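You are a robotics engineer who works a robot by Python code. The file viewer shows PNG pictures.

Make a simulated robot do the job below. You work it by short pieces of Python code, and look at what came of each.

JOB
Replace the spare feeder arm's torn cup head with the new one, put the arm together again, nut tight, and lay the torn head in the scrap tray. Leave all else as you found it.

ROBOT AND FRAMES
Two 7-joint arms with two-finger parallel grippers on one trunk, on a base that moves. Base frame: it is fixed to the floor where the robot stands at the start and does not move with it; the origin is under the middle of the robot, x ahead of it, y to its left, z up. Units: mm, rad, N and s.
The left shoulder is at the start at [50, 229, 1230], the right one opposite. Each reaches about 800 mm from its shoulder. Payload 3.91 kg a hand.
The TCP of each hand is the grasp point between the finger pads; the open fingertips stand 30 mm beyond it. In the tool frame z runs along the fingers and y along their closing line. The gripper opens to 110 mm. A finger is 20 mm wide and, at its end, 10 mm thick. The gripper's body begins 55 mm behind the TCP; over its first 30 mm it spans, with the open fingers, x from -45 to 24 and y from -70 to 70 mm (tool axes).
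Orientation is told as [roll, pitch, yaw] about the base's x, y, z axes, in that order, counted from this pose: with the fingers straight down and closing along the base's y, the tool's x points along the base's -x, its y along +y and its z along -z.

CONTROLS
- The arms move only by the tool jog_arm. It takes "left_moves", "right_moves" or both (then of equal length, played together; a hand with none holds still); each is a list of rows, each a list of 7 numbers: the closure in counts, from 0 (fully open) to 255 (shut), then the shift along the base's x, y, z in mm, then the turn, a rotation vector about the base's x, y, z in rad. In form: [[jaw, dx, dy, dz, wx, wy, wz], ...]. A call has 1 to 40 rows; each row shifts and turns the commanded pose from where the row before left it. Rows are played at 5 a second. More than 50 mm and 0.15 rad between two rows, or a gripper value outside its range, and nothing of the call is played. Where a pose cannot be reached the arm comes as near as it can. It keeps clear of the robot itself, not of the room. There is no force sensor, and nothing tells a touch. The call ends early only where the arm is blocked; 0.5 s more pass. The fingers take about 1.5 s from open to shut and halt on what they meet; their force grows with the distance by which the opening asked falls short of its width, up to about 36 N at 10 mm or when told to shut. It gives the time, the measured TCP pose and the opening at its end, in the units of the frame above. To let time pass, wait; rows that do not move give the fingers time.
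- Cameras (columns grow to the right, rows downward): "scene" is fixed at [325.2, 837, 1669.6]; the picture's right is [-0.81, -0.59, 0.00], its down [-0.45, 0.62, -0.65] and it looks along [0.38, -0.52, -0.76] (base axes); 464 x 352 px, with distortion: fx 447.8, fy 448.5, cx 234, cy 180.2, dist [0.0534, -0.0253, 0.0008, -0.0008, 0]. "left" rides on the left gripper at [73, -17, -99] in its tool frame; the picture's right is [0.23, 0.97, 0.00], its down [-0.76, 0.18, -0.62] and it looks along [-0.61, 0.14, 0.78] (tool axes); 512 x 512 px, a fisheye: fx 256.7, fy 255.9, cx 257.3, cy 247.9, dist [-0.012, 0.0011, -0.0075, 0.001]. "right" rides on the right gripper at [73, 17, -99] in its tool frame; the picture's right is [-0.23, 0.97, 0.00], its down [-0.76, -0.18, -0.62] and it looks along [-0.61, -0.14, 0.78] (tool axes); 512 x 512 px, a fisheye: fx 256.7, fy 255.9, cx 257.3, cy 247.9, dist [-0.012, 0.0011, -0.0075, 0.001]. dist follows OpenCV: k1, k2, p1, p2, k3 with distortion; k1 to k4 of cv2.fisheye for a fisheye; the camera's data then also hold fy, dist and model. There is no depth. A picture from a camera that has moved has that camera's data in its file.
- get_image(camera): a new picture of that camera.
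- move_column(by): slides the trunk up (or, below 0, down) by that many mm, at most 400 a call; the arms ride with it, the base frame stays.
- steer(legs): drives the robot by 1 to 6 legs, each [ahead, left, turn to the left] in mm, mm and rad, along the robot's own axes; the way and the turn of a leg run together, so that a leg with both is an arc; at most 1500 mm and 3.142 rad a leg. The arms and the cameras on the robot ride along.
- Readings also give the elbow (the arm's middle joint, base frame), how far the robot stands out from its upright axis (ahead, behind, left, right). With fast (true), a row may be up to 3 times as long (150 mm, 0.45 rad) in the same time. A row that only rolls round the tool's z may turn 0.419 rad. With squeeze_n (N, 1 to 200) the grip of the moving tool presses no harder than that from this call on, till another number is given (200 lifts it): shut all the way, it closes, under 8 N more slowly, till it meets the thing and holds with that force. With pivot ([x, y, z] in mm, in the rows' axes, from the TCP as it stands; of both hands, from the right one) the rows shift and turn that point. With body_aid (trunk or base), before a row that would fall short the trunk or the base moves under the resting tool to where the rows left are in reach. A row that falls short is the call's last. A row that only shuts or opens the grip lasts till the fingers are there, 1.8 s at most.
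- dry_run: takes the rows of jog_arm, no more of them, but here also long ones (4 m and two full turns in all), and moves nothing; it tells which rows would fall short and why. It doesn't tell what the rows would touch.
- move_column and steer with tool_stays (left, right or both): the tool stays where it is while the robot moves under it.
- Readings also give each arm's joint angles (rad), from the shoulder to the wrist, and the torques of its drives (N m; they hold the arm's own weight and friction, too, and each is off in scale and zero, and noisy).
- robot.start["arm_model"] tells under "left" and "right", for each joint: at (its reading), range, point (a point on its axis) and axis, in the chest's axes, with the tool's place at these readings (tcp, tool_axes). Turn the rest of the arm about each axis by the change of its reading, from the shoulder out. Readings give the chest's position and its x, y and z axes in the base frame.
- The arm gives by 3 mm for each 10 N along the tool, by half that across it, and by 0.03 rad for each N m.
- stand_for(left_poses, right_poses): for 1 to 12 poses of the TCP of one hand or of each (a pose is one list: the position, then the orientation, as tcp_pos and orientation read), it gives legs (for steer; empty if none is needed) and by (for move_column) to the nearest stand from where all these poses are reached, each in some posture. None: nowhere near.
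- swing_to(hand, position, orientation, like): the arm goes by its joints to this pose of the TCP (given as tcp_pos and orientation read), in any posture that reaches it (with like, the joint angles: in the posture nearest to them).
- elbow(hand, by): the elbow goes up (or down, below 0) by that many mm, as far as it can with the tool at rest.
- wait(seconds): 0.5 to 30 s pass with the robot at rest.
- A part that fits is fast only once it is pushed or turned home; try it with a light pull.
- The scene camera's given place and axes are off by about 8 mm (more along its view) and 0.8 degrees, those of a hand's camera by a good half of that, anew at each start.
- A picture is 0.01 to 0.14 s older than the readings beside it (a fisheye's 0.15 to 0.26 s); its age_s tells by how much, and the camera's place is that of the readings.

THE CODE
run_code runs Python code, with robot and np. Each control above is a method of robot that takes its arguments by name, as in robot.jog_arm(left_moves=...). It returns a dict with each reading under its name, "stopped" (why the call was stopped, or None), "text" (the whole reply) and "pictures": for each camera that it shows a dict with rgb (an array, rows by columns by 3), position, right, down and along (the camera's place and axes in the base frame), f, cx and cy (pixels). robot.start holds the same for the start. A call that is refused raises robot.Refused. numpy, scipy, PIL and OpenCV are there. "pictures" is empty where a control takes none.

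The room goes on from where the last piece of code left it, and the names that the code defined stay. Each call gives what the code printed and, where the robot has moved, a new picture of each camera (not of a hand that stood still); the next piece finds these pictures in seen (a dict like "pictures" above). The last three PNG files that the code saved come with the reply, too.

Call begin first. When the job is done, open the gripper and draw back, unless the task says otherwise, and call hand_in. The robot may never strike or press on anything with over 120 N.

Request:
begin()

```text
The code runs in /workdir/runs/start0.
time: 0.0
left_tcp_pos: [310.2, 375.8, 1148.6]
left_orientation: [0.0, 0.0, 0.001]
left_finger_gap: 110.3
left_joint angles: [0.209, 1.962, -0.026, 2.178, 1.993, -1.508, 0.548]
left_joint torques: [4.78, 8.32, 5.43, -2.3, 0.07, -0.13, 0.1]
left_elbow: [47.2, 516.0, 1349.9]
right_tcp_pos: [414.3, 24.5, 1134.0]
right_orientation: [0.0, -0.002, 0.001]
right_finger_gap: 110.0
right_joint angles: [1.656, 0.175, -1.374, 1.595, -1.48, 1.778, -1.703]
right_joint torques: [12.73, -0.12, 7.0, -0.84, -0.03, 0.08, -0.11]
right_elbow: [357.7, -266.1, 1260.0]
trunk travel left (down, up): [-450.0, 53.0]
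robot x, y, heading: [-0.4, 1.9, 0.001]
stands out: [461.0, 295.0, 588.0, 321.0]
chest position: [-0.1, 0.7, 1229.7]
chest axes: [[1.0, 0.0, 0.0], [0.0, 1.0, 0.0], [0.0, 0.0, 1.0]]
at 0 s; pictures: scene, right, left
```

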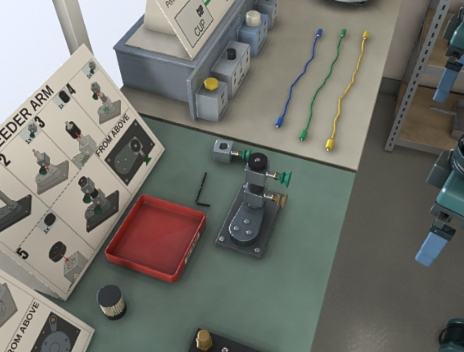

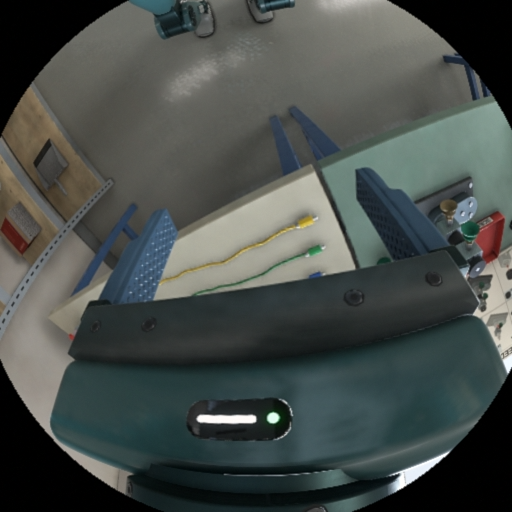

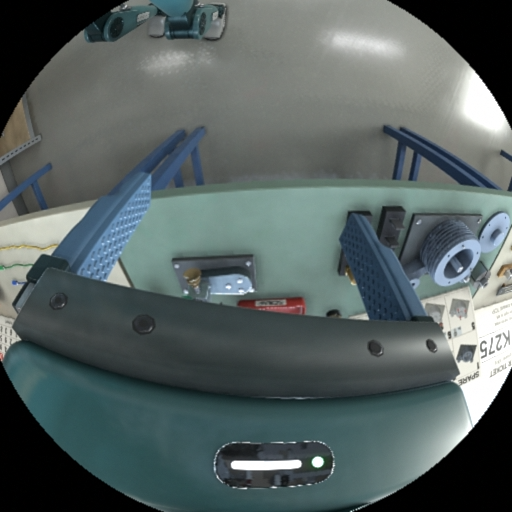

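```python
import numpy as np, cv2, json
from PIL import Image
print(robot.start.keys())
for k,v in robot.start['pictures'].items():
    print(k,{a:(b if a!='rgb' else b.shape) for a,b in v.items()})
print(robot.start['arm_model'])
im=Image.fromarray(robot.start['pictures']['scene']['rgb'])
im.resize((464*3,352*3),Image.LANCZOS).save('scene3.png')
```

```text
dict_keys(['stopped', 'text', 'time', 'left_tcp_pos', 'left_orientation', 'left_finger_gap', 'left_joint angles', 'left_joint torques', 'left_elbow', 'right_tcp_pos', 'right_orientation', 'right_finger_gap', 'right_joint angles', 'right_joint torques', 'right_elbow', 'trunk travel left (down, up)', 'robot x, y, heading', 'stands out', 'chest position', 'chest axes', 'pictures', 'arm_model'])
scene {'position': array([ 325.2,  837. , 1669.6]), 'right': array([-0.81  , -0.5864,  0.    ]), 'down': array([-0.4473,  0.6179, -0.6466]), 'along': array([ 0.3792, -0.5238, -0.7628]), 'f': 447.8, 'cx': 234.0, 'cy': 180.2, 'fy': 448.5, 'dist': array([ 0.0534, -0.0253,  0.0008, -0.0008,  0.    ]), 'model': 'radial', 'age_s': 0.105, 'rgb': (352, 464, 3)}
right {'position': array([ 341.5,   42.9, 1232.9]), 'right': array([2.271e-01, 9.738e-01, 7.000e-04]), 'down': array([ 0.7604, -0.1777,  0.6247]), 'along': array([ 0.6086, -0.1414, -0.7809]), 'f': 256.7, 'cx': 257.3, 'cy': 247.9, 'fy': 255.9, 'dist': array([-0.012 ,  0.0011, -0.0075,  0.001 ]), 'model': 'fisheye', 'age_s': 0.201, 'rgb': (512, 512, 3)}
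left {'position': array([ 237.9,  358.8, 1248.4]), 'right': array([-2.276e-01,  9.738e-01,  2.000e-04]), 'down': array([0.7605, 0.1776, 0.6246]), 'along': array([ 0.6082,  0.1424, -0.7809]), 'f': 256.7, 'cx': 257.3, 'cy': 247.9, 'fy': 255.9, 'dist': array([-0.012 ,  0.0011, -0.0075,  0.001 ]), 'model': 'fisheye', 'age_s': 0.212, 'rgb': (512, 512, 3)}
{'left': {'at': [0.20874, 1.96123, -0.0267, 2.1773, 1.99352, -1.50814, 0.54821], 'range': [[-1.15192, 2.96706], [-0.40143, 2.56563], [-2.56563, 2.56563], [0.03491, 2.51327], [-2.86234, 2.86234], [-2.00713, 2.00713], [-3.00197, 3.00197]], 'point': [[50.0, 164.6, 0.0], [50.0, 229.0, 0.0], [42.7, 315.0, 34.6], [45.2, 515.9, 119.1], [137.0, 481.4, 121.3], [310.9, 375.6, 108.7], [311.0, 375.6, 53.7]], 'axis': [[0.0, -1.0, 0.0], [0.9783, 0.0, 0.2073], [0.0789, -0.9248, -0.3723], [0.1655, 0.3804, -0.9099], [-0.8527, 0.5188, 0.0618], [-0.5198, -0.8543, -0.0008], [-0.0012, -0.0002, 1.0]], 'slides': [False, False, False, False, False, False, False], 'tcp': [311.1, 375.6, -81.3], 'tool_axes': [[-1.0, -0.0017, -0.0012], [-0.0017, 1.0, 0.0002], [0.0012, 0.0002, -1.0]]}, 'right': {'at': [1.65702, 0.17418, -1.37427, 1.59471, -1.47986, 1.77919, -1.70327], 'range': [[-1.15192, 2.96706], [-0.40143, 2.56563], [-2.56563, 2.56563], [0.03491, 2.51327], [-2.86234, 2.86234], [-2.00713, 2.00713], [-3.00197, 3.00197]], 'point': [[50.0, -164.6, 0.0], [50.0, -229.0, 0.0], [141.3, -245.1, 7.9], [357.2, -263.4, 30.4], [389.3, -173.3, 52.1], [415.6, 24.5, 94.4], [415.7, 24.5, 39.4]], 'axis': [[0.0, -1.0, 0.0], [0.086, 0.0, -0.9963], [0.9812, -0.1733, 0.0847], [-0.1181, -0.1924, 0.9742], [0.1291, 0.9698, 0.2071], [-0.9912, 0.1321, -0.0008], [0.0009, 0.0002, -1.0]], 'slides': [False, False, False, False, False, False, False], 'tcp': [415.8, 24.5, -95.6], 'tool_axes':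 [[-1.0, 0.0, -0.0009], [0.0, 1.0, 0.0002], [0.0009, 0.0002, -1.0]]}}
at 0 s; pictures: scene3.png
```

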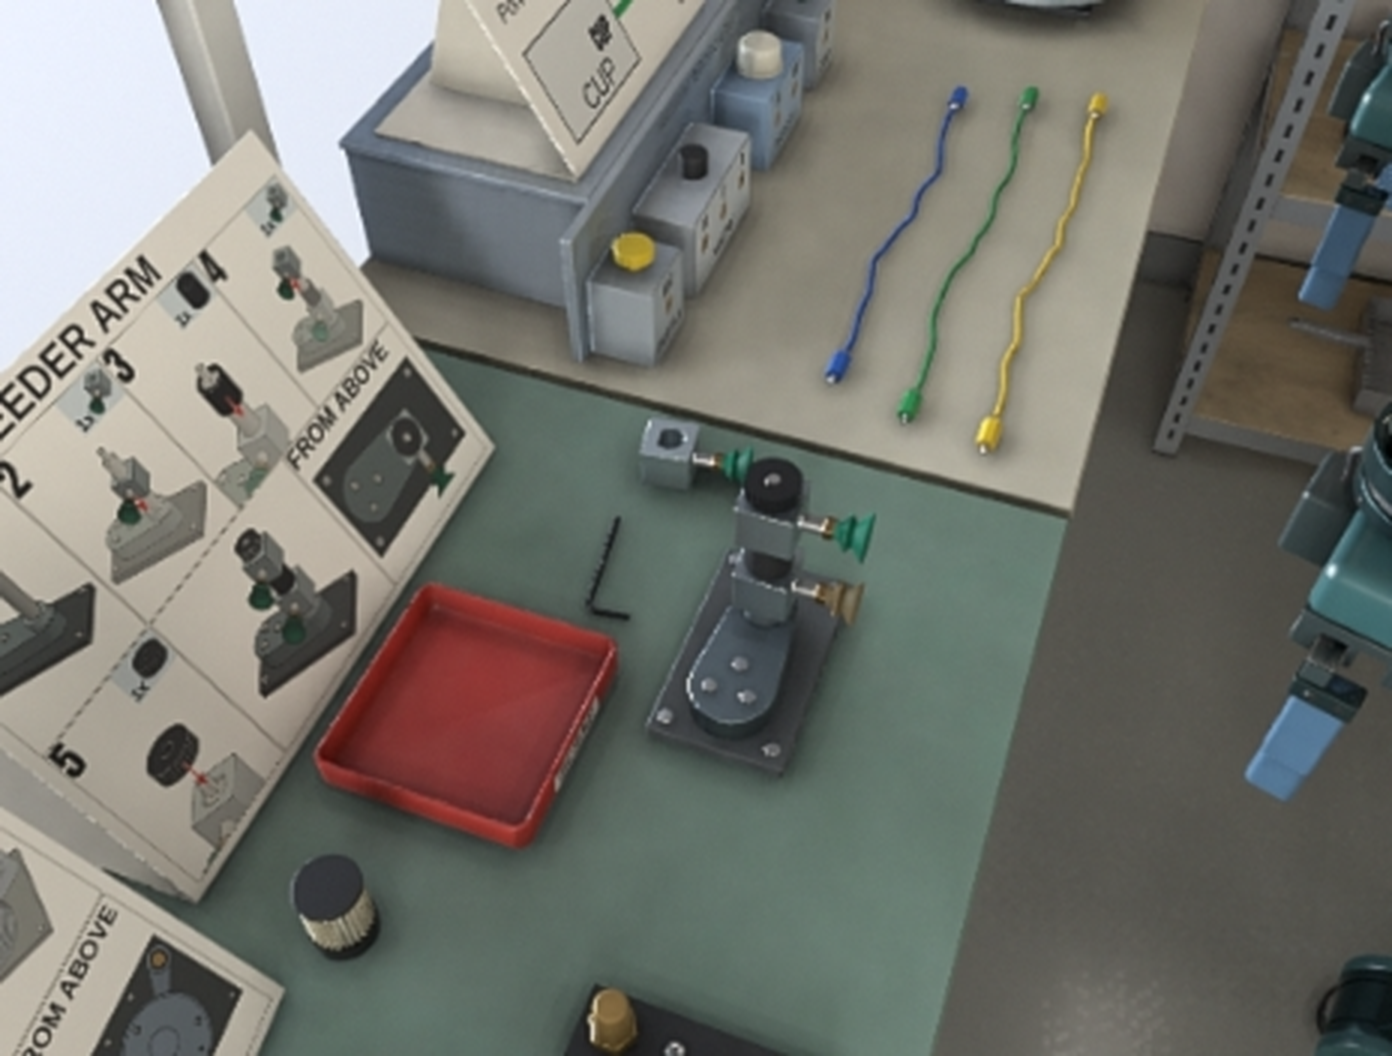

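```python
from scipy.spatial.transform import Rotation as Rot
def ray(c,u,v):
    K=np.array([[c['f'],0,c['cx']],[0,c.get('fy',c['f']),c['cy']],[0,0,1.]])
    p=np.array([[[u,v]]],float)
    if c['model']=='fisheye':
        xd=(u-c['cx'])/c['f']; yd=(v-c['cy'])/c['fy']; td=np.hypot(xd,yd); t=td; k=c['dist']
        for _ in range(30):
            t=td/(1+k[0]*t**2+k[1]*t**4+k[2]*t**6+k[3]*t**8)
        d=np.array([np.sin(t)*xd/max(td,1e-9),np.sin(t)*yd/max(td,1e-9),np.cos(t)])
    else:
        q=cv2.undistortPoints(p,K,np.array(c['dist']))[0,0]; d=np.array([q[0],q[1],1.])
    w=d[0]*np.array(c['right'])+d[1]*np.array(c['down'])+d[2]*np.array(c['along'])
    return np.array(c['position'],float),w/np.linalg.norm(w)
def proj(c,P):
    P=np.atleast_2d(np.array(P,float))-np.array(c['position'])
    x=P@np.array(c['right']);y=P@np.array(c['down']);z=P@np.array(c['along']);k=c['dist']
    if c['model']=='fisheye':
        r=np.hypot(x,y);t=np.arctan2(r,z);td=t*(1+k[0]*t**2+k[1]*t**4+k[2]*t**6+k[3]*t**8)
        s=td/np.maximum(r,1e-9);return np.stack([c['cx']+c['f']*x*s,c['cy']+c['fy']*y*s],-1)
    a=x/z;b=y/z;r2=a*a+b*b;f=1+k[0]*r2+k[1]*r2*r2+k[4]*r2**3
    return np.stack([c['cx']+c['f']*(a*f+2*k[2]*a*b+k[3]*(r2+2*a*a)),c['cy']+c['fy']*(b*f+k[2]*(r2+2*b*b)+2*k[3]*a*b)],-1)
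def onz(c,u,v,z):
    o,d=ray(c,u,v);return o+d*(z-o[2])/d[2]
def tri(obs):
    A=np.zeros((3,3));b=np.zeros(3);R=[]
    for c,u,v in obs:
        o,d=ray(c,u,v);M=np.eye(3)-np.outer(d,d);A+=M;b+=M@o;R.append((o,M))
    P=np.linalg.solve(A,b);return P.round(1),[round(float(np.linalg.norm(M@(P-o))),1) for o,M in R]
def crop(c,box,s,name,grid=True):
    x0,y0,x1,y1=box
    a=c['rgb'][y0:y1,x0:x1]
    a=cv2.resize(a,None,fx=s,fy=s,interpolation=cv2.INTER_CUBIC)
    if grid:
        a=np.ascontiguousarray(a)
        st=10 if (x1-x0)<=160 else 20
        for x in range((x0//st+1)*st,x1,st):
            X=int((x-x0+0.5)*s);cv2.line(a,(X,0),(X,8),(255,255,0),1);cv2.putText(a,str(x),(X-12,20),0,0.38,(255,255,0),1)
        for y in range((y0//st+1)*st,y1,st):
            Y=int((y-y0+0.5)*s);cv2.line(a,(0,Y),(8,Y),(255,255,0),1);cv2.putText(a,str(y),(10,Y+4),0,0.38,(255,255,0),1)
    Image.fromarray(a).save(name)
S0=robot.start['pictures']
crop(S0['left'],(150,220,330,340),6,'a.png')
crop(S0['right'],(400,160,512,290),8,'b.png')
crop(S0['scene'],(180,120,320,270),7,'c.png')
```

```text
at 0 s; pictures: a.png, b.png, c.png
```

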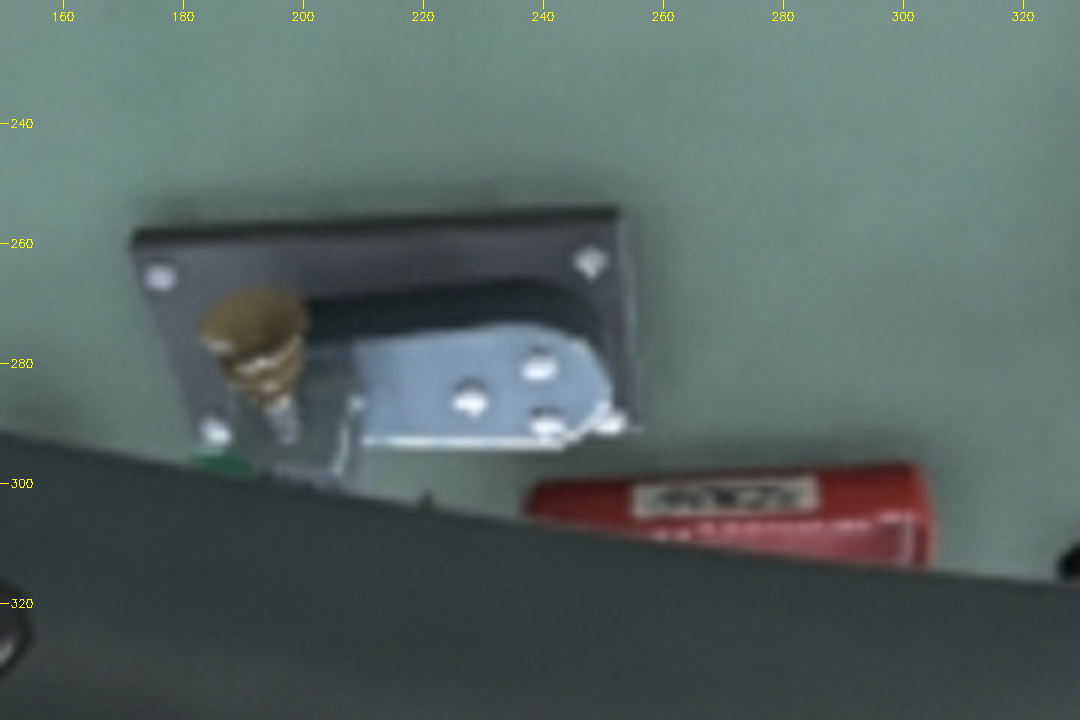

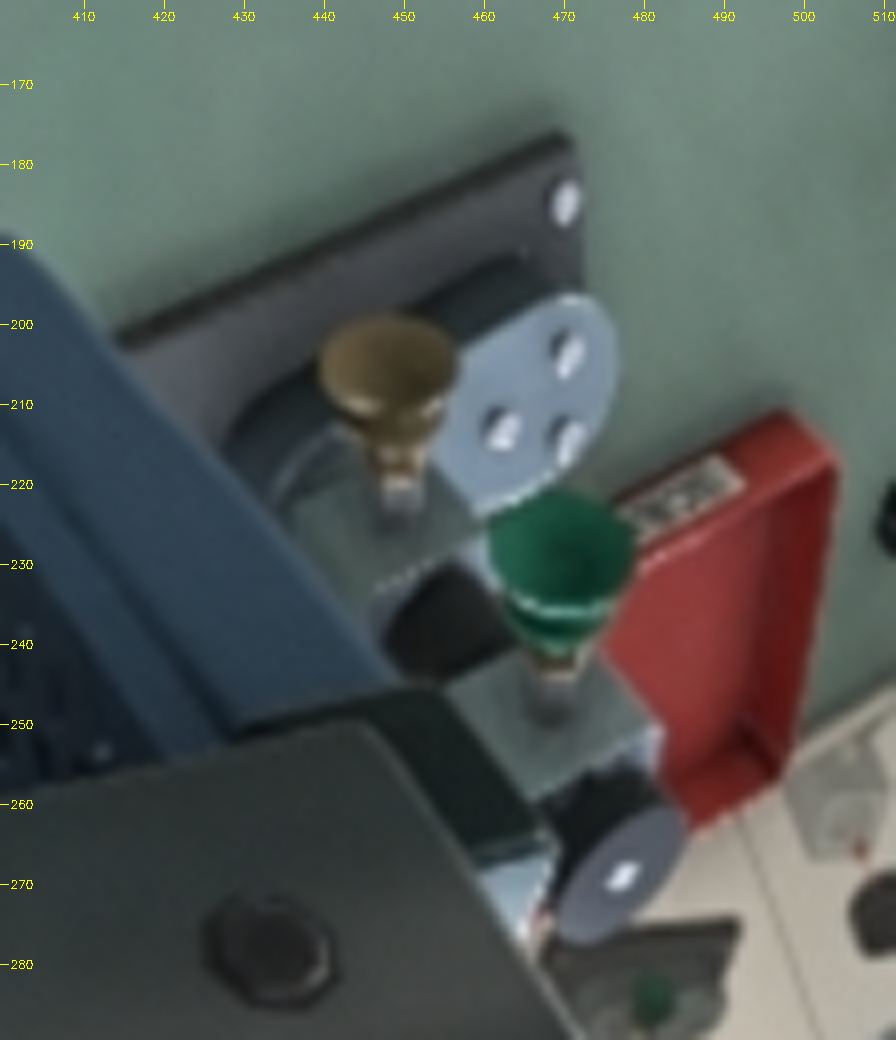

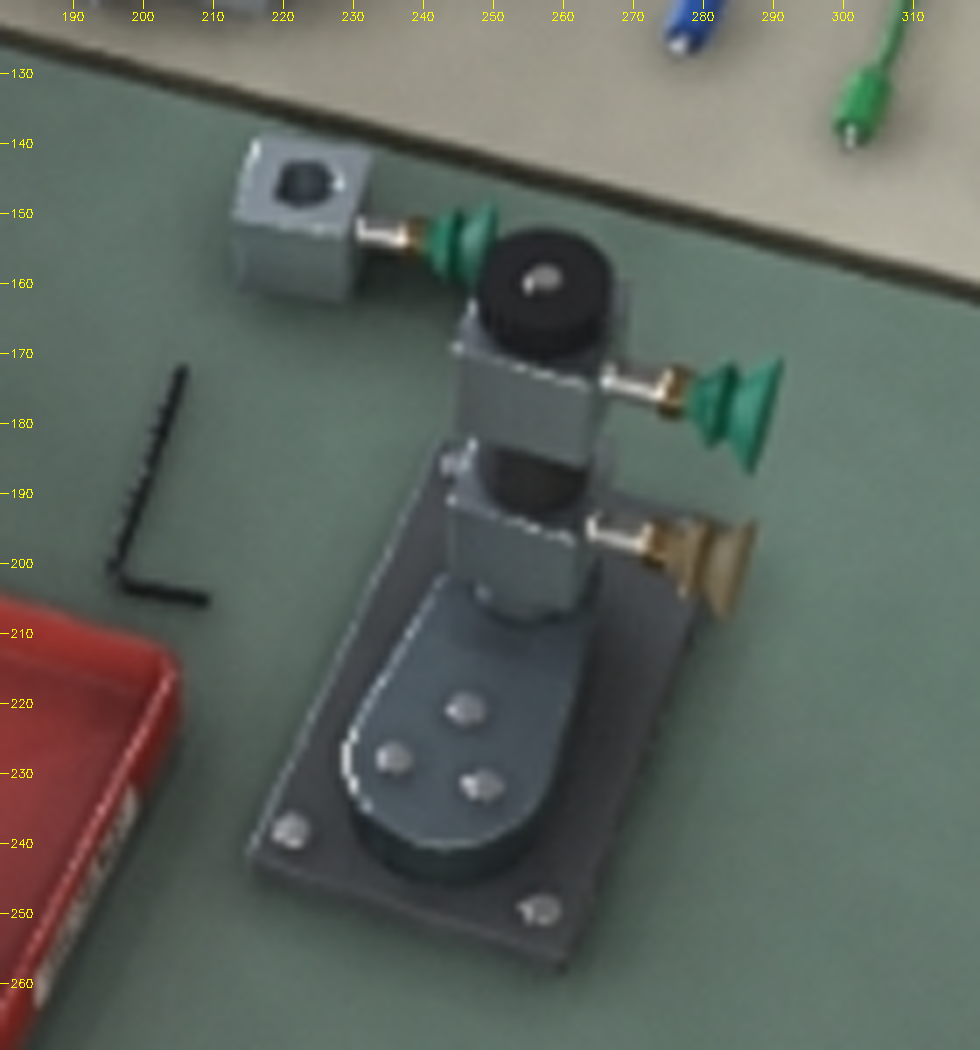

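```python
sc,L,R_=S0['scene'],S0['left'],S0['right']
print('screw near-left',tri([(sc,256.8,249.5),(L,248,263),(R_,470.2,184.7)]),tri([(L,248,263),(R_,470.2,184.7)]))
print('screw far-left',tri([(sc,221.2,238.3),(L,251,289.5)]))
print('screw far-right',tri([(sc,244.5,185.8),(L,185.5,291.5)]))
print('arm screw1',tri([(sc,246,221),(L,228,286.3),(R_,462.5,213)]),tri([(L,228,286.3),(R_,462.5,213)]))
print('arm screw2',tri([(sc,248.5,231.5),(L,239.5,280.3),(R_,470.5,203.8)]))
print('nut top',tri([(sc,257.3,159),(R_,477.4,269)]))
print('brown cup',tri([(sc,285,201),(L,192,273.5),(R_,448,205)]))
print('green cup',tri([(sc,289,179),(R_,469.7,228)]))
```

```text
screw near-left (array([567.3, 417.4, 876.3]), [5.2, 1.1, 6.2]) (array([562.5, 416.2, 878.4]), [3.3, 3.3])
screw far-left (array([646.1, 438.6, 876.1]), [2.4, 2.4])
screw far-right (array([686.8, 296.7, 879.2]), [2.8, 2.8])
arm screw1 (array([615.7, 387.3, 900.6]), [5.8, 1.7, 7.4]) (array([610. , 386.3, 902.5]), [4.2, 4.2])
arm screw2 (array([596.4, 406. , 899.6]), [6.5, 1.0, 6.4])
nut top (array([ 630.8,  332.2, 1028.8]), [7.6, 7.6])
brown cup (array([568.7, 315.9, 929.3]), [5.4, 1.6, 6.0])
green cup (array([567.5, 312.5, 996.7]), [6.0, 6.0])
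at 0 s; pictures: none, as the robot has not moved
```

```python
for n,(u,v,z) in dict(boardBR=(165,149,868),boardBL=(65.7,300,868),newhead=(223,145.7,900),tray1=(143.5,195,893),tray2=(205,214,893),tray3=(174,276,893),tray4=(106,251,893),key=(196,203,868),knob=(110,295,905),edge1=(356,172,868),edge2=(312,350,868),edge3=(145,117,868)).items():
    print(n,onz(sc,u,v,z).round(0))
def pose(r,h):
    return np.array(r[h+'_tcp_pos'],float),np.array(r[h+'_orientation'],float)
R0=np.diag([-1.,1,-1])
def Rof(o): return Rot.from_euler('xyz',o).as_matrix()@R0
state=robot.start
jaw={'left':0,'right':0}
def brief(r,h=None):
    for hh in ([h] if h else ['left','right']):
        print(hh,r[hh+'_tcp_pos'],r[hh+'_orientation'],'gap',r[hh+'_finger_gap'],'q',r[hh+'_joint angles'],'tq',r[hh+'_joint torques'])
    print('t',r['time'],'stopped',r['stopped'],'chest',r['chest position'])
print(robot.dry_run(left_moves=[[0,200,70,30,0,-0.6,0]])['text'])
```

```text
boardBR [922. 305. 868.]
boardBL [808. 714. 868.]
newhead [793. 236. 900.]
tray1 [848. 455. 893.]
tray2 [706. 417. 893.]
tray3 [663. 566. 893.]
tray4 [810. 603. 893.]
key [754. 391. 868.]
knob [728. 667. 905.]
edge1 [504.  96. 868.]
edge2 [382. 523. 868.]
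edge3 [1044.  247.  868.]
every row is in reach
at 0 s; pictures: scene
```

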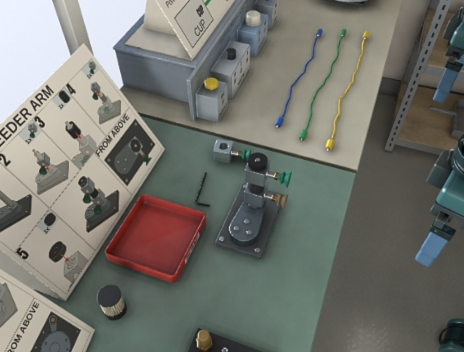

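```python
def rows_to(p0,Ra,p1,Rb,j,step=30,astep=0.1,nmin=1):
    dp=np.array(p1,float)-p0; w=Rot.from_matrix(Rb@Ra.T).as_rotvec()
    n=int(max(nmin,np.ceil(np.linalg.norm(dp)/step),np.ceil(np.linalg.norm(w)/astep)))
    return [[j]+list(map(float,dp/n))+list(map(float,w/n))]*n
def jog(h,rows,**kw):
    global state
    for i in range(0,len(rows),40):
        r=robot.jog_arm(**{h+'_moves':rows[i:i+40]},**kw); state=r
        if r['stopped']: print('STOPPED',r['stopped']); break
    jaw[h]=rows[-1][0]
    return r
def goto(h,p,o=None,j=None,step=30,astep=0.1,**kw):
    p0,o0=pose(state,h)
    Rb=Rof(o0) if o is None else (Rof(o) if np.ndim(o)==1 else o)
    return jog(h,rows_to(p0,Rof(o0),p,Rb,jaw[h] if j is None else j,step,astep),**kw)
def pic(n):
    return robot.get_image(camera=n)['pictures'][n]
r=goto('left',[640,450,1170],[0,-0.75,0.1])
brief(r); print(r['text'])
P1=pic('left')
crop(P1,(100,60,420,330),4,'a.png')
```

```text
left [641.7, 450.1, 1170.3] [0.001, -0.752, 0.091] gap 110.3 q [-0.829, 2.288, 0.562, 1.274, 1.894, -0.639, 0.356] tq [12.0, 5.6, 5.78, -3.01, 0.02, 0.57, 0.03]
right [414.2, 24.6, 1134.0] [0.0, -0.002, 0.001] gap 110.0 q [1.656, 0.175, -1.374, 1.595, -1.48, 1.778, -1.703] tq [12.8, 0.02, 7.32, -1.28, -0.01, 0.08, -0.12]
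t 2.9 stopped None chest [-0.2, 0.8, 1229.7]
time: 2.9
left_tcp_pos: [641.7, 450.1, 1170.3]
left_orientation: [0.001, -0.752, 0.091]
left_finger_gap: 110.3
left_joint angles: [-0.829, 2.288, 0.562, 1.274, 1.894, -0.639, 0.356]
left_joint torques: [12.0, 5.6, 5.78, -3.01, 0.02, 0.57, 0.03]
left_elbow: [217.6, 454.9, 1361.0]
right_tcp_pos: [414.2, 24.6, 1134.0]
right_orientation: [0.0, -0.002, 0.001]
right_finger_gap: 110.0
right_joint angles: [1.656, 0.175, -1.374, 1.595, -1.48, 1.778, -1.703]
right_joint torques: [12.8, 0.02, 7.32, -1.28, -0.01, 0.08, -0.12]
right_elbow: [357.7, -266.1, 1260.0]
left joints allow a turn about the tool's z of: [3.316, -2.967]
trunk travel left (down, up): [-450.0, 53.0]
robot x, y, heading: [-0.4, 1.9, 0.001]
stands out: [675.0, 295.0, 526.0, 321.0]
chest position: [-0.2, 0.8, 1229.7]
chest axes: [[1.0, 0.0, 0.0001], [0.0, 1.0, -0.0001], [-0.0001, 0.0001, 1.0]]
at 3 s; pictures: scene, left, a.png
```

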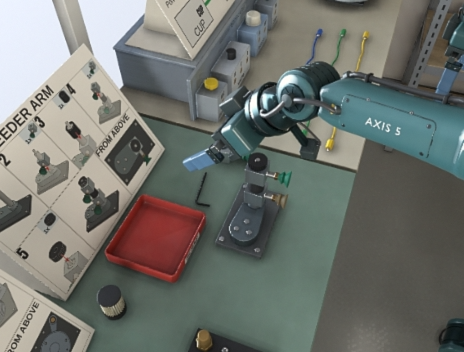

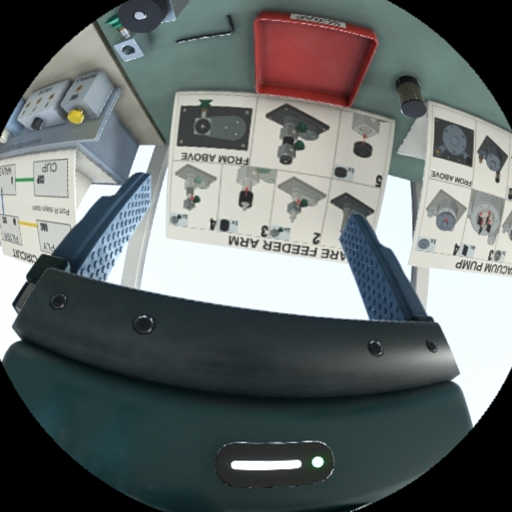

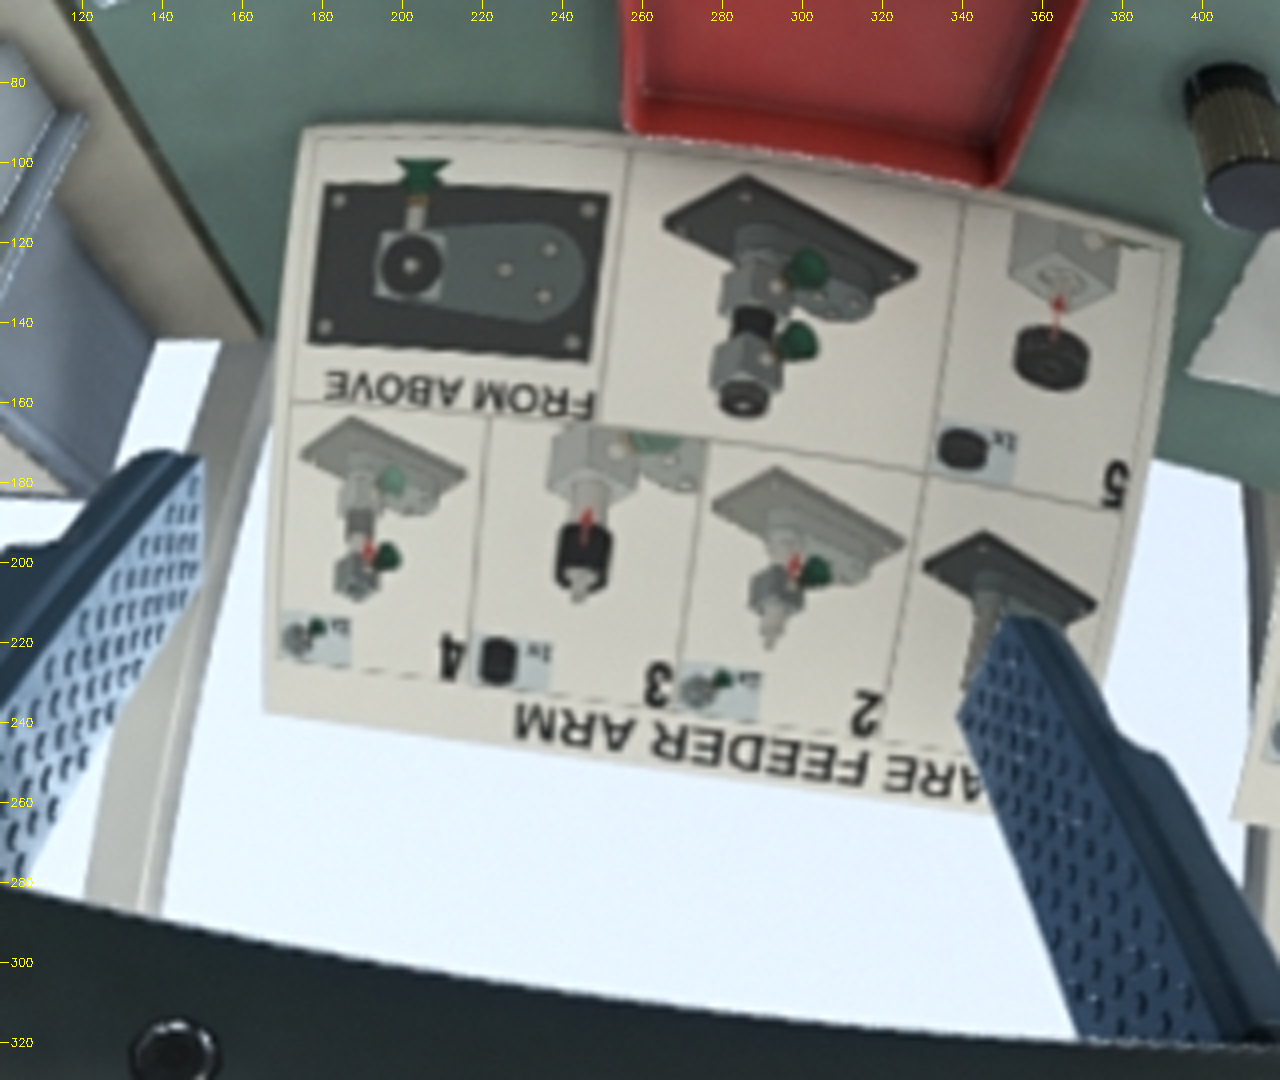

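```python
r=goto('left',[790,530,1090],[0,-0.55,0.1])
brief(r,'left')
P2=pic('left')
def undist(c,center,fov_f,size,name,up=None):
    # perspective view toward pixel `center`
    o,d=ray(c,*center)
    up=np.array([0,0,1.]) if up is None else np.array(up,float)
    rt=np.cross(d,up);rt/=np.linalg.norm(rt);dn=np.cross(d,rt)
    W,H=size
    X,Y=np.meshgrid(np.arange(W)-W/2,np.arange(H)-H/2)
    D=d[None,None]*fov_f+X[...,None]*rt+Y[...,None]*dn
    uv=proj(c,o+D.reshape(-1,3)).reshape(H,W,2).astype(np.float32)
    a=cv2.remap(c['rgb'],uv[...,0],uv[...,1],cv2.INTER_CUBIC)
    Image.fromarray(a).save(name)
undist(P2,(260,190),850,(1400,1000),'a.png')
```

```text
left [704.6, 485.1, 1136.0] [-0.002, -0.661, 0.102] gap 110.3 q [-1.173, 2.555, 0.483, 0.621, 2.583, -0.761, -0.188] tq [15.07, 2.43, 3.07, -4.11, 0.16, 0.41, 0.08]
t 4.1 stopped None chest [0.4, 1.3, 1232.8]
at 4 s; pictures: scene, left, a.png
```

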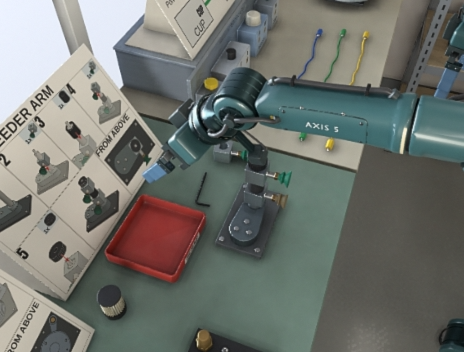

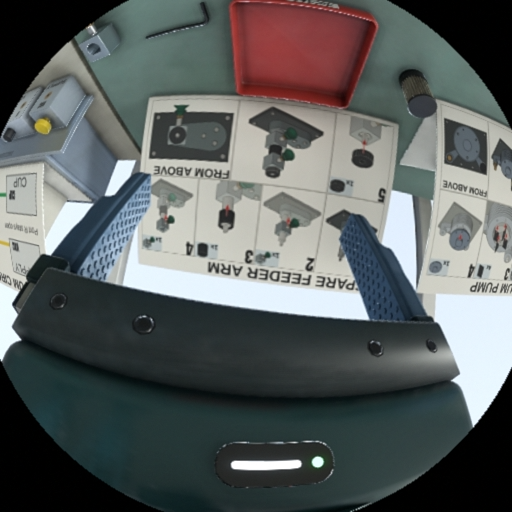

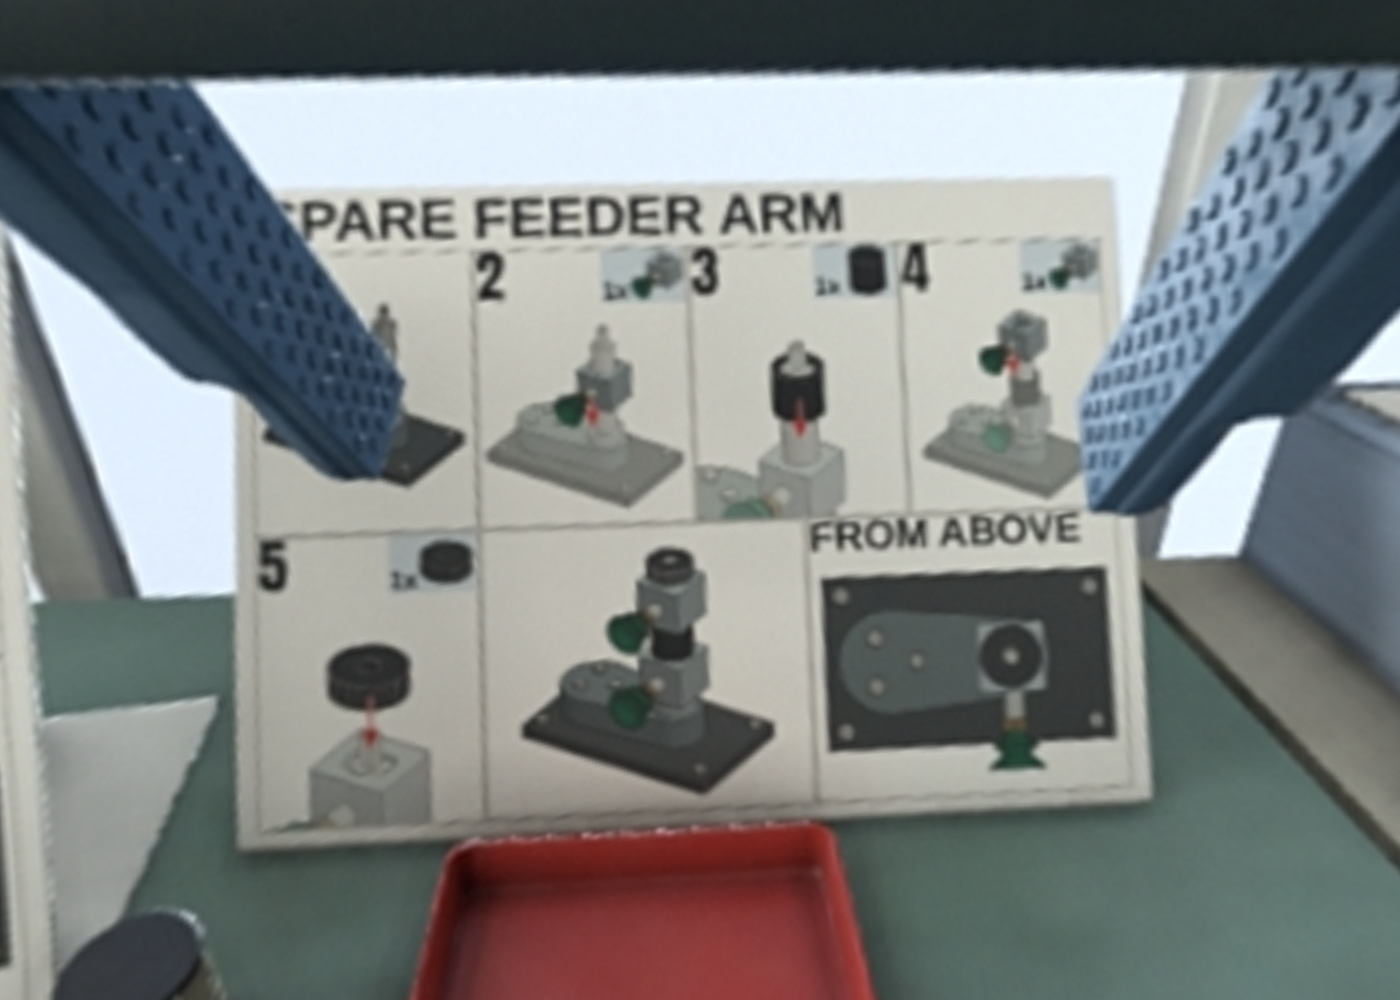

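```python
print(r['text'][:600])
def jog(h,rows,**kw):
    global state
    for i in range(0,len(rows),40):
        r=robot.jog_arm(**{h+'_moves':rows[i:i+40]},**kw); state=r
        first=r['text'].split('time:')[0].strip()
        if first: print('NOTE:',first)
        if r['stopped'] or 'short' in first: print('STOPPED',r['stopped']); break
    jaw[h]=rows[-1][0]
    return r
r=goto('left',[330,330,1170],[0,0.35,0])
brief(r,'left')
P3=pic('left')
for c,uv in [(L,(225,38)),(L,(160,38)),(R_,(205,37)),(R_,(262,22))]:
    print(onz(c,*uv,0).round(),onz(c,*uv,150).round())
crop(P3,(0,0,512,320),2,'a.png')
```

```text
time: 4.1
left_tcp_pos: [704.6, 485.1, 1136.0]
left_orientation: [-0.002, -0.661, 0.102]
left_finger_gap: 110.3
left_joint angles: [-1.173, 2.555, 0.483, 0.621, 2.583, -0.761, -0.188]
left_joint torques: [15.07, 2.43, 3.07, -4.11, 0.16, 0.41, 0.08]
left_elbow: [299.1, 391.3, 1318.2]
left hand out of reach, approached as far as the arm can: row 4 (row 4: joint 1, 2 at its end (1 is at the shoulder); short by 28.0 mm and 0.035 rad)
right_tcp_pos: [414.7, 24.1, 1133.7]
right_orientation: [0.0, 0.0, 0.001]
right_finger_gap: 110.0
right_joint angles: [1.655, 0.175, -1.377, 1.597, -1.482, 1.777, -1.
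left [327.3, 330.0, 1169.8] [0.002, 0.339, -0.002] gap 110.3 q [-0.3, 2.283, 0.321, 1.958, 2.356, -1.583, 0.494] tq [7.16, 6.75, 4.65, -2.88, 0.28, -0.57, -0.01]
t 7.5 stopped None chest [-0.2, -0.7, 1229.8]
[ 77. 174.   0.] [ 96. 196. 150.]
[ 101. -134.    0.] [118. -74. 150.]
[  85. -134.    0.] [ 116. -112.  150.]
[ 79. 126.   0.] [111. 116. 150.]
at 7 s; pictures: scene, left, a.png
```

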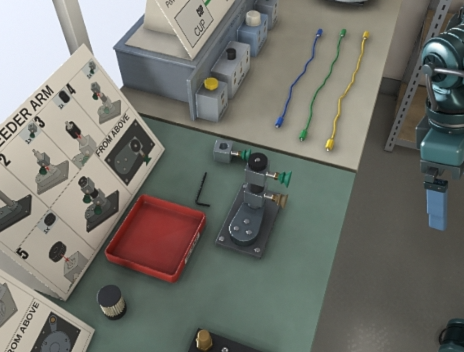

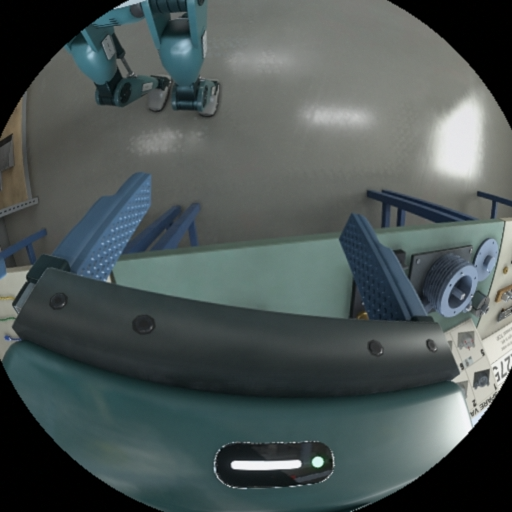

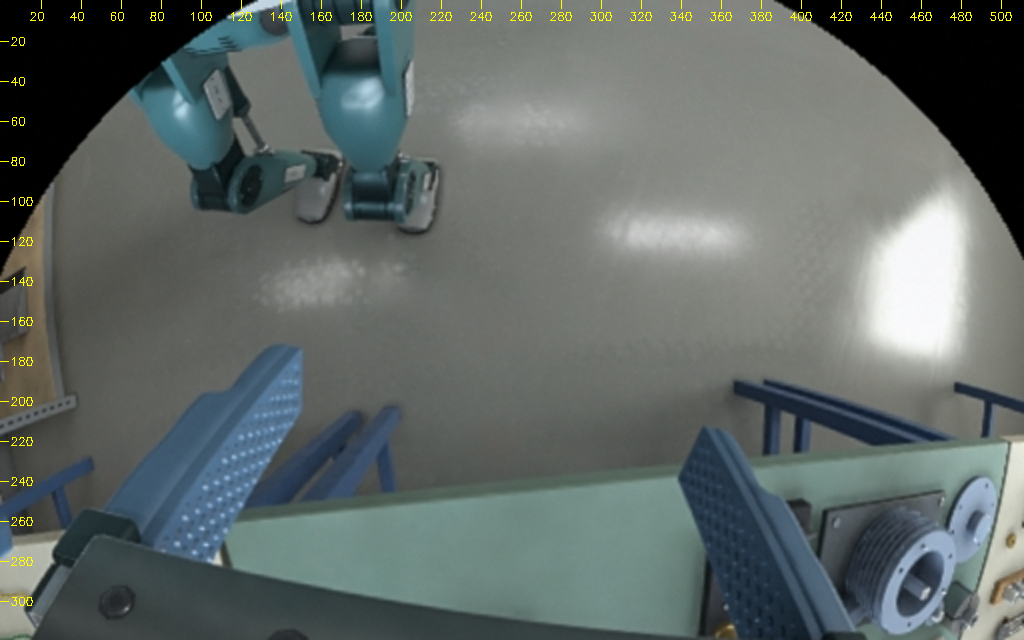

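```python
AM=robot.start['arm_model']
from scipy.optimize import least_squares
def fk(h,q,allp=False):
    m=AM[h];Rr=np.eye(3);t=np.zeros(3);pts=[]
    for i in range(7):
        a=np.array(m['axis'][i]);a=a/np.linalg.norm(a);p=np.array(m['point'][i])
        pts.append(Rr@p+t)
        Ri=Rot.from_rotvec(a*(q[i]-m['at'][i])).as_matrix()
        t=t+Rr@(p-Ri@p);Rr=Rr@Ri
    P=Rr@np.array(m['tcp'])+t;RR=Rr@np.array(m['tool_axes']).T
    return (P,RR,pts) if allp else (P,RR)
print(fk('left',state['left_joint angles']),Rof(state['left_orientation']))
def ik(h,P,RR,q0,wq=0.5):
    rg=np.array(AM[h]['range']);mid=rg.mean(1);hw=(rg[:,1]-rg[:,0])/2
    def f(q):
        p,r_=fk(h,q)
        return np.r_[p-P,300*Rot.from_matrix(r_@RR.T).as_rotvec(),wq*((q-mid)/hw)**3]
    s=least_squares(f,np.clip(q0,rg[:,0]+.01,rg[:,1]-.01),bounds=(rg[:,0],rg[:,1]),max_nfev=80)
    return s.x,np.linalg.norm(s.fun[:6])
# chest frame, robot aligned with bench; post at (U,V)
for U,V in [(440,80),(480,100)]:
  for h in ['left','right']:
    for name,du,dv,z in [('postlow',0,0,935),('posthigh',0,0,1090),('new',130,-138,890),('tray',170,135,910)]:
        RR=Rot.from_rotvec([0,-0.52,0]).as_matrix()@Rof([0,0,np.pi])
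        out=[]
        for q7 in (-2.6,2.6):
            q0=np.array(state[h+'_joint angles']);q0[6]=q7
            q,e=ik(h,np.array([U+du,V+dv,z-1230.]),RR,q0)
            out.append((q.round(2).tolist(),round(e,1)))
        print(U,V,h,name,min(out,key=lambda x:x[1]))
```

```text
(array([326.35730877, 329.71434554, -60.66047689]), array([[-0.9424856 ,  0.00393138, -0.33422933],
       [ 0.00281858,  0.99999022,  0.00381165],
       [ 0.33424135,  0.00265222, -0.94248486]])) [[-0.9430858   0.00266508 -0.33253884]
 [ 0.00188617  0.99999467  0.00266508]
 [ 0.33254417  0.00188617 -0.9430858 ]]
440 80 left postlow ([-1.15, 2.57, 0.76, 2.2, 0.89, -0.87, -1.27], np.float64(74.0))
440 80 left posthigh ([-1.15, 2.57, 1.23, 2.15, 1.27, -1.27, -1.51], np.float64(12.8))
440 80 left new ([-1.15, 2.57, 0.83, 1.98, 1.06, -0.65, -1.51], np.float64(227.4))
440 80 left tray ([-1.15, 2.57, 0.54, 1.67, 1.2, -0.46, -1.78], np.float64(68.3))
440 80 right postlow ([1.46, -0.01, -1.88, 1.63, -2.23, 1.37, 1.81], np.float64(0.0))
440 80 right posthigh ([1.9, 0.01, -1.79, 1.72, -1.8, 1.38, 1.75], np.float64(0.0))
440 80 right new ([1.33, 0.32, -1.8, 1.41, -2.29, 1.08, 1.37], np.float64(0.0))
440 80 right tray ([1.24, -0.4, -1.57, 0.61, -2.35, 1.06, 1.18], np.float64(62.1))
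480 100 left postlow ([-1.15, 2.57, 0.74, 2.08, 0.94, -0.8, -1.36], np.float64(67.0))
480 100 left posthigh ([-1.15, 2.57, 1.18, 2.02, 1.29, -1.21, -1.63], np.float64(4.0))
480 100 left new ([-1.15, 2.57, 0.81, 1.91, 1.1, -0.61, -1.58], np.float64(227.6))
480 100 left tray ([-1.15, 2.57, 0.52, 1.56, 1.37, -0.4, -1.97], np.float64(84.3))
480 100 right postlow ([1.43, -0.07, -1.84, 1.43, -2.21, 1.31, 1.68], np.float64(0.0))
480 100 right posthigh ([1.84, -0.05, -1.77, 1.52, -1.82, 1.37, 1.62], np.float64(0.0))
480 100 right new ([1.33, 0.19, -1.78, 1.16, -2.21, 1.02, 1.24], np.float64(0.0))
480 100 right tray ([1.25, -0.4, -1.57, 0.55, -2.32, 0.98, 1.13], np.float64(96.6))
at 7 s; pictures: none, as the robot has not moved
```

```python
rng=np.random.default_rng(0)
def margin(h,q):
    rg=np.array(AM[h]['range']);return float(np.min(np.minimum(q-rg[:,0],rg[:,1]-q)))
def best(h,P,RR,n=10):
    rg=np.array(AM[h]['range']);out=[]
    for i in range(n):
        q,e=ik(h,np.array(P,float),RR,rng.uniform(rg[:,0],rg[:,1]))
        if e<0.5 and not any(np.abs(q-o).max()<0.3 for o in out): out.append(q)
    out.sort(key=lambda q:-margin(h,q))
    return [(q.round(2).tolist(),round(margin(h,q),2),fk(h,q,True)[2][3].round().tolist()) for q in out[:3]]
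RT=Rot.from_rotvec([0,-0.52,0]).as_matrix()@Rof([0,0,np.pi])
U,V=440,60
for h in ['left']:
    for name,du,dv,z in [('postlow',0,0,935),('posthigh',0,0,1090),('new',130,-138,890),('tray',170,135,910)]:
        print(h,name)
        for b in best(h,[U+du,V+dv,z-1230.],RT): print('   ',b)
```

```text
left postlow
    ([1.32, 0.48, -1.74, 2.0, 0.72, -1.42, -1.5], 0.52, [324.0, 355.0, -75.0])
    ([1.38, 0.47, -1.81, 2.0, -2.4, 1.38, 1.69], 0.47, [329.0, 352.0, -59.0])
    ([1.75, 0.3, -2.22, 2.0, -2.24, 1.09, 1.97], 0.35, [348.0, 306.0, 43.0])
left posthigh
    ([2.05, 0.43, -1.97, 2.09, -1.82, 1.23, 1.71], 0.43, [311.0, 341.0, 126.0])
    ([1.69, 0.5, -1.61, 2.09, 1.15, -1.55, -1.54], 0.43, [330.0, 360.0, 34.0])
    ([1.58, 0.5, -1.49, 2.09, -2.05, 1.64, 1.55], 0.36, [332.0, 359.0, 3.0])
left new
    ([1.31, -0.11, -1.8, 1.01, -2.23, 1.11, 1.37], 0.29, [345.0, 176.0, -83.0])
left tray
    ([1.05, 0.59, -1.26, 1.4, 0.77, -1.14, -2.29], 0.71, [285.0, 387.0, -127.0])
    ([1.3, 0.62, -1.66, 1.4, -2.21, 0.98, 1.01], 0.66, [305.0, 392.0, -72.0])
    ([0.57, -0.24, 0.19, 1.4, -0.25, -1.42, 3.0], 0.0, [230.0, 159.0, -243.0])
at 7 s; pictures: none, as the robot has not moved
```

```python
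print(onz(P3,197,206,0).round(),onz(P3,178,208,0).round(),onz(P3,368,193,0).round())
def jog(h,rows,**kw):
    global state
    for i in range(0,len(rows),40):
        r=robot.jog_arm(**{h+'_moves':rows[i:i+40]},**kw); state=r
        bad=False
        for ln in r['text'].split('\n'):
            if 'reach' in ln or 'short' in ln or 'block' in ln or 'stop' in ln: print('NOTE:',ln); bad=True
        if r['stopped'] or bad: print('STOPPED',r['stopped']); break
    jaw[h]=rows[-1][0]
    return r
r=goto('right',[340,-260,1170],[0,0,0]); brief(r)
q,e=ik('left',np.array([350,260,-50.]),Rof([0,0,0]),np.array([1.7,0.5,-1.6,2.1,-1.8,1.6,-1.5]));print(q,e)
try:
    state=robot.swing_to(hand='left',position=[350,260,1180],orientation=[0,0,0],like=q.tolist()); print(state['text'])
except robot.Refused as ex: print('refused',ex)
```

```text
[554. 156.   0.] [581.  59.   0.] [ 287. 1045.    0.]
left [327.4, 329.9, 1170.0] [0.002, 0.342, -0.002] gap 110.3 q [-0.302, 2.283, 0.321, 1.957, 2.356, -1.581, 0.494] tq [7.87, 6.54, 4.65, -2.53, 0.19, -0.42, 0.06]
right [340.6, -261.0, 1170.3] [0.003, 0.0, 0.001] gap 110.0 q [1.754, 1.145, -1.3, 2.171, -1.25, 1.878, -2.054] tq [7.78, -2.15, 5.69, -2.4, -0.1, 0.17, -0.08]
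t 9.9 stopped None chest [-0.5, -0.8, 1230.2]
[ 2.12860652  1.12455288 -1.71148765  2.12235605 -1.1740423   1.7533382
 -2.12407441] 0.0006588723667344529
time: 15.6
left_tcp_pos: [350.5, 259.2, 1178.7]
left_orientation: [0.0, 0.001, -0.002]
left_finger_gap: 110.3
left_joint angles: [2.161, 1.122, -1.749, 2.121, -1.168, 1.74, -2.133]
left_joint torques: [7.79, -5.39, 5.31, -1.71, 0.08, -0.23, 0.05]
left_elbow: [178.3, 502.1, 1310.4]
right_tcp_pos: [340.9, -260.7, 1170.1]
right_orientation: [0.0, -0.002, 0.001]
right_finger_gap: 110.0
right_joint angles: [1.808, 1.145, -1.361, 2.169, -1.239, 1.861, -2.059]
right_joint torques: [8.03, -1.93, 5.95, -2.34, -0.03, 0.07, -0.13]
right_elbow: [189.5, -502.6, 1269.6]
trunk travel left (down, up): [-450.0, 53.0]
robot x, y, heading: [-0.4, 1.9, 0.001]
stands out: [397.0, 295.0, 564.0, 567.0]
chest position: [0.3, -0.3, 1230.6]
chest axes: [[1.0, 0.0, -0.0001], [0.0, 1.0, -0.0001], [0.0001, 0.0001, 1.0]]
at 16 s; pictures: scene, right, left
```

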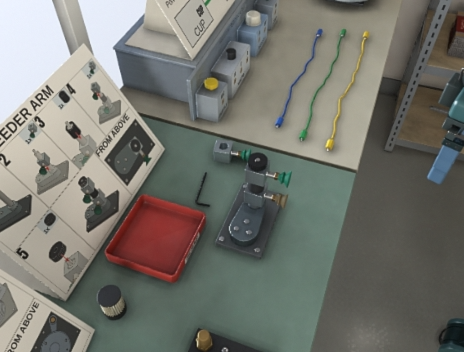

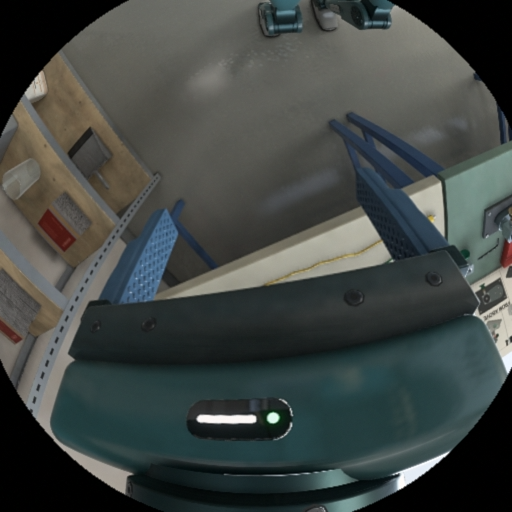

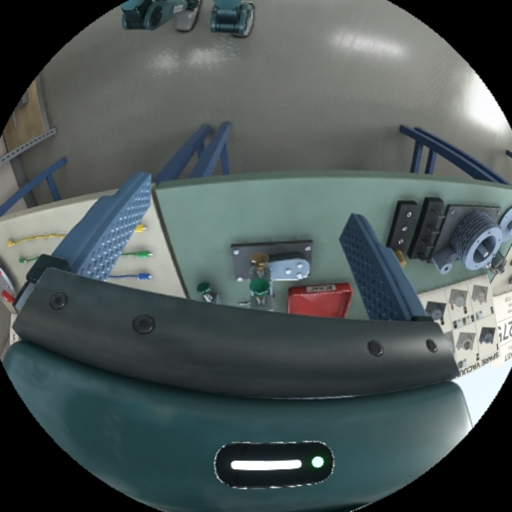

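```python
state=robot.steer(legs=[[0,0,0.278],[256,86,0]]); print(state['text'])
```

```text
time: 18.8
left_tcp_pos: [489.8, 501.8, 1179.8]
left_orientation: [-0.002, 0.0, 0.28]
left_finger_gap: 110.3
left_joint angles: [2.161, 1.124, -1.747, 2.122, -1.166, 1.74, -2.131]
left_joint torques: [8.28, -4.68, 5.16, -1.77, 0.09, -0.14, 0.05]
left_elbow: [257.5, 684.4, 1311.4]
right_tcp_pos: [625.6, -0.4, 1169.2]
right_orientation: [-0.001, 0.001, 0.281]
right_finger_gap: 110.0
right_joint angles: [1.808, 1.145, -1.361, 2.169, -1.239, 1.861, -2.059]
right_joint torques: [7.81, -1.64, 5.98, -2.14, -0.08, 0.13, -0.09]
right_elbow: [548.1, -274.9, 1269.1]
trunk travel left (down, up): [-450.0, 53.0]
robot x, y, heading: [226.7, 154.8, 0.283]
stands out: [397.0, 295.0, 564.0, 567.0]
chest position: [225.0, 155.5, 1229.3]
chest axes: [[0.9609, 0.2768, -0.0002], [-0.2768, 0.9609, -0.0001], [0.0001, 0.0001, 1.0]]
at 19 s; pictures: scene, right, left
```

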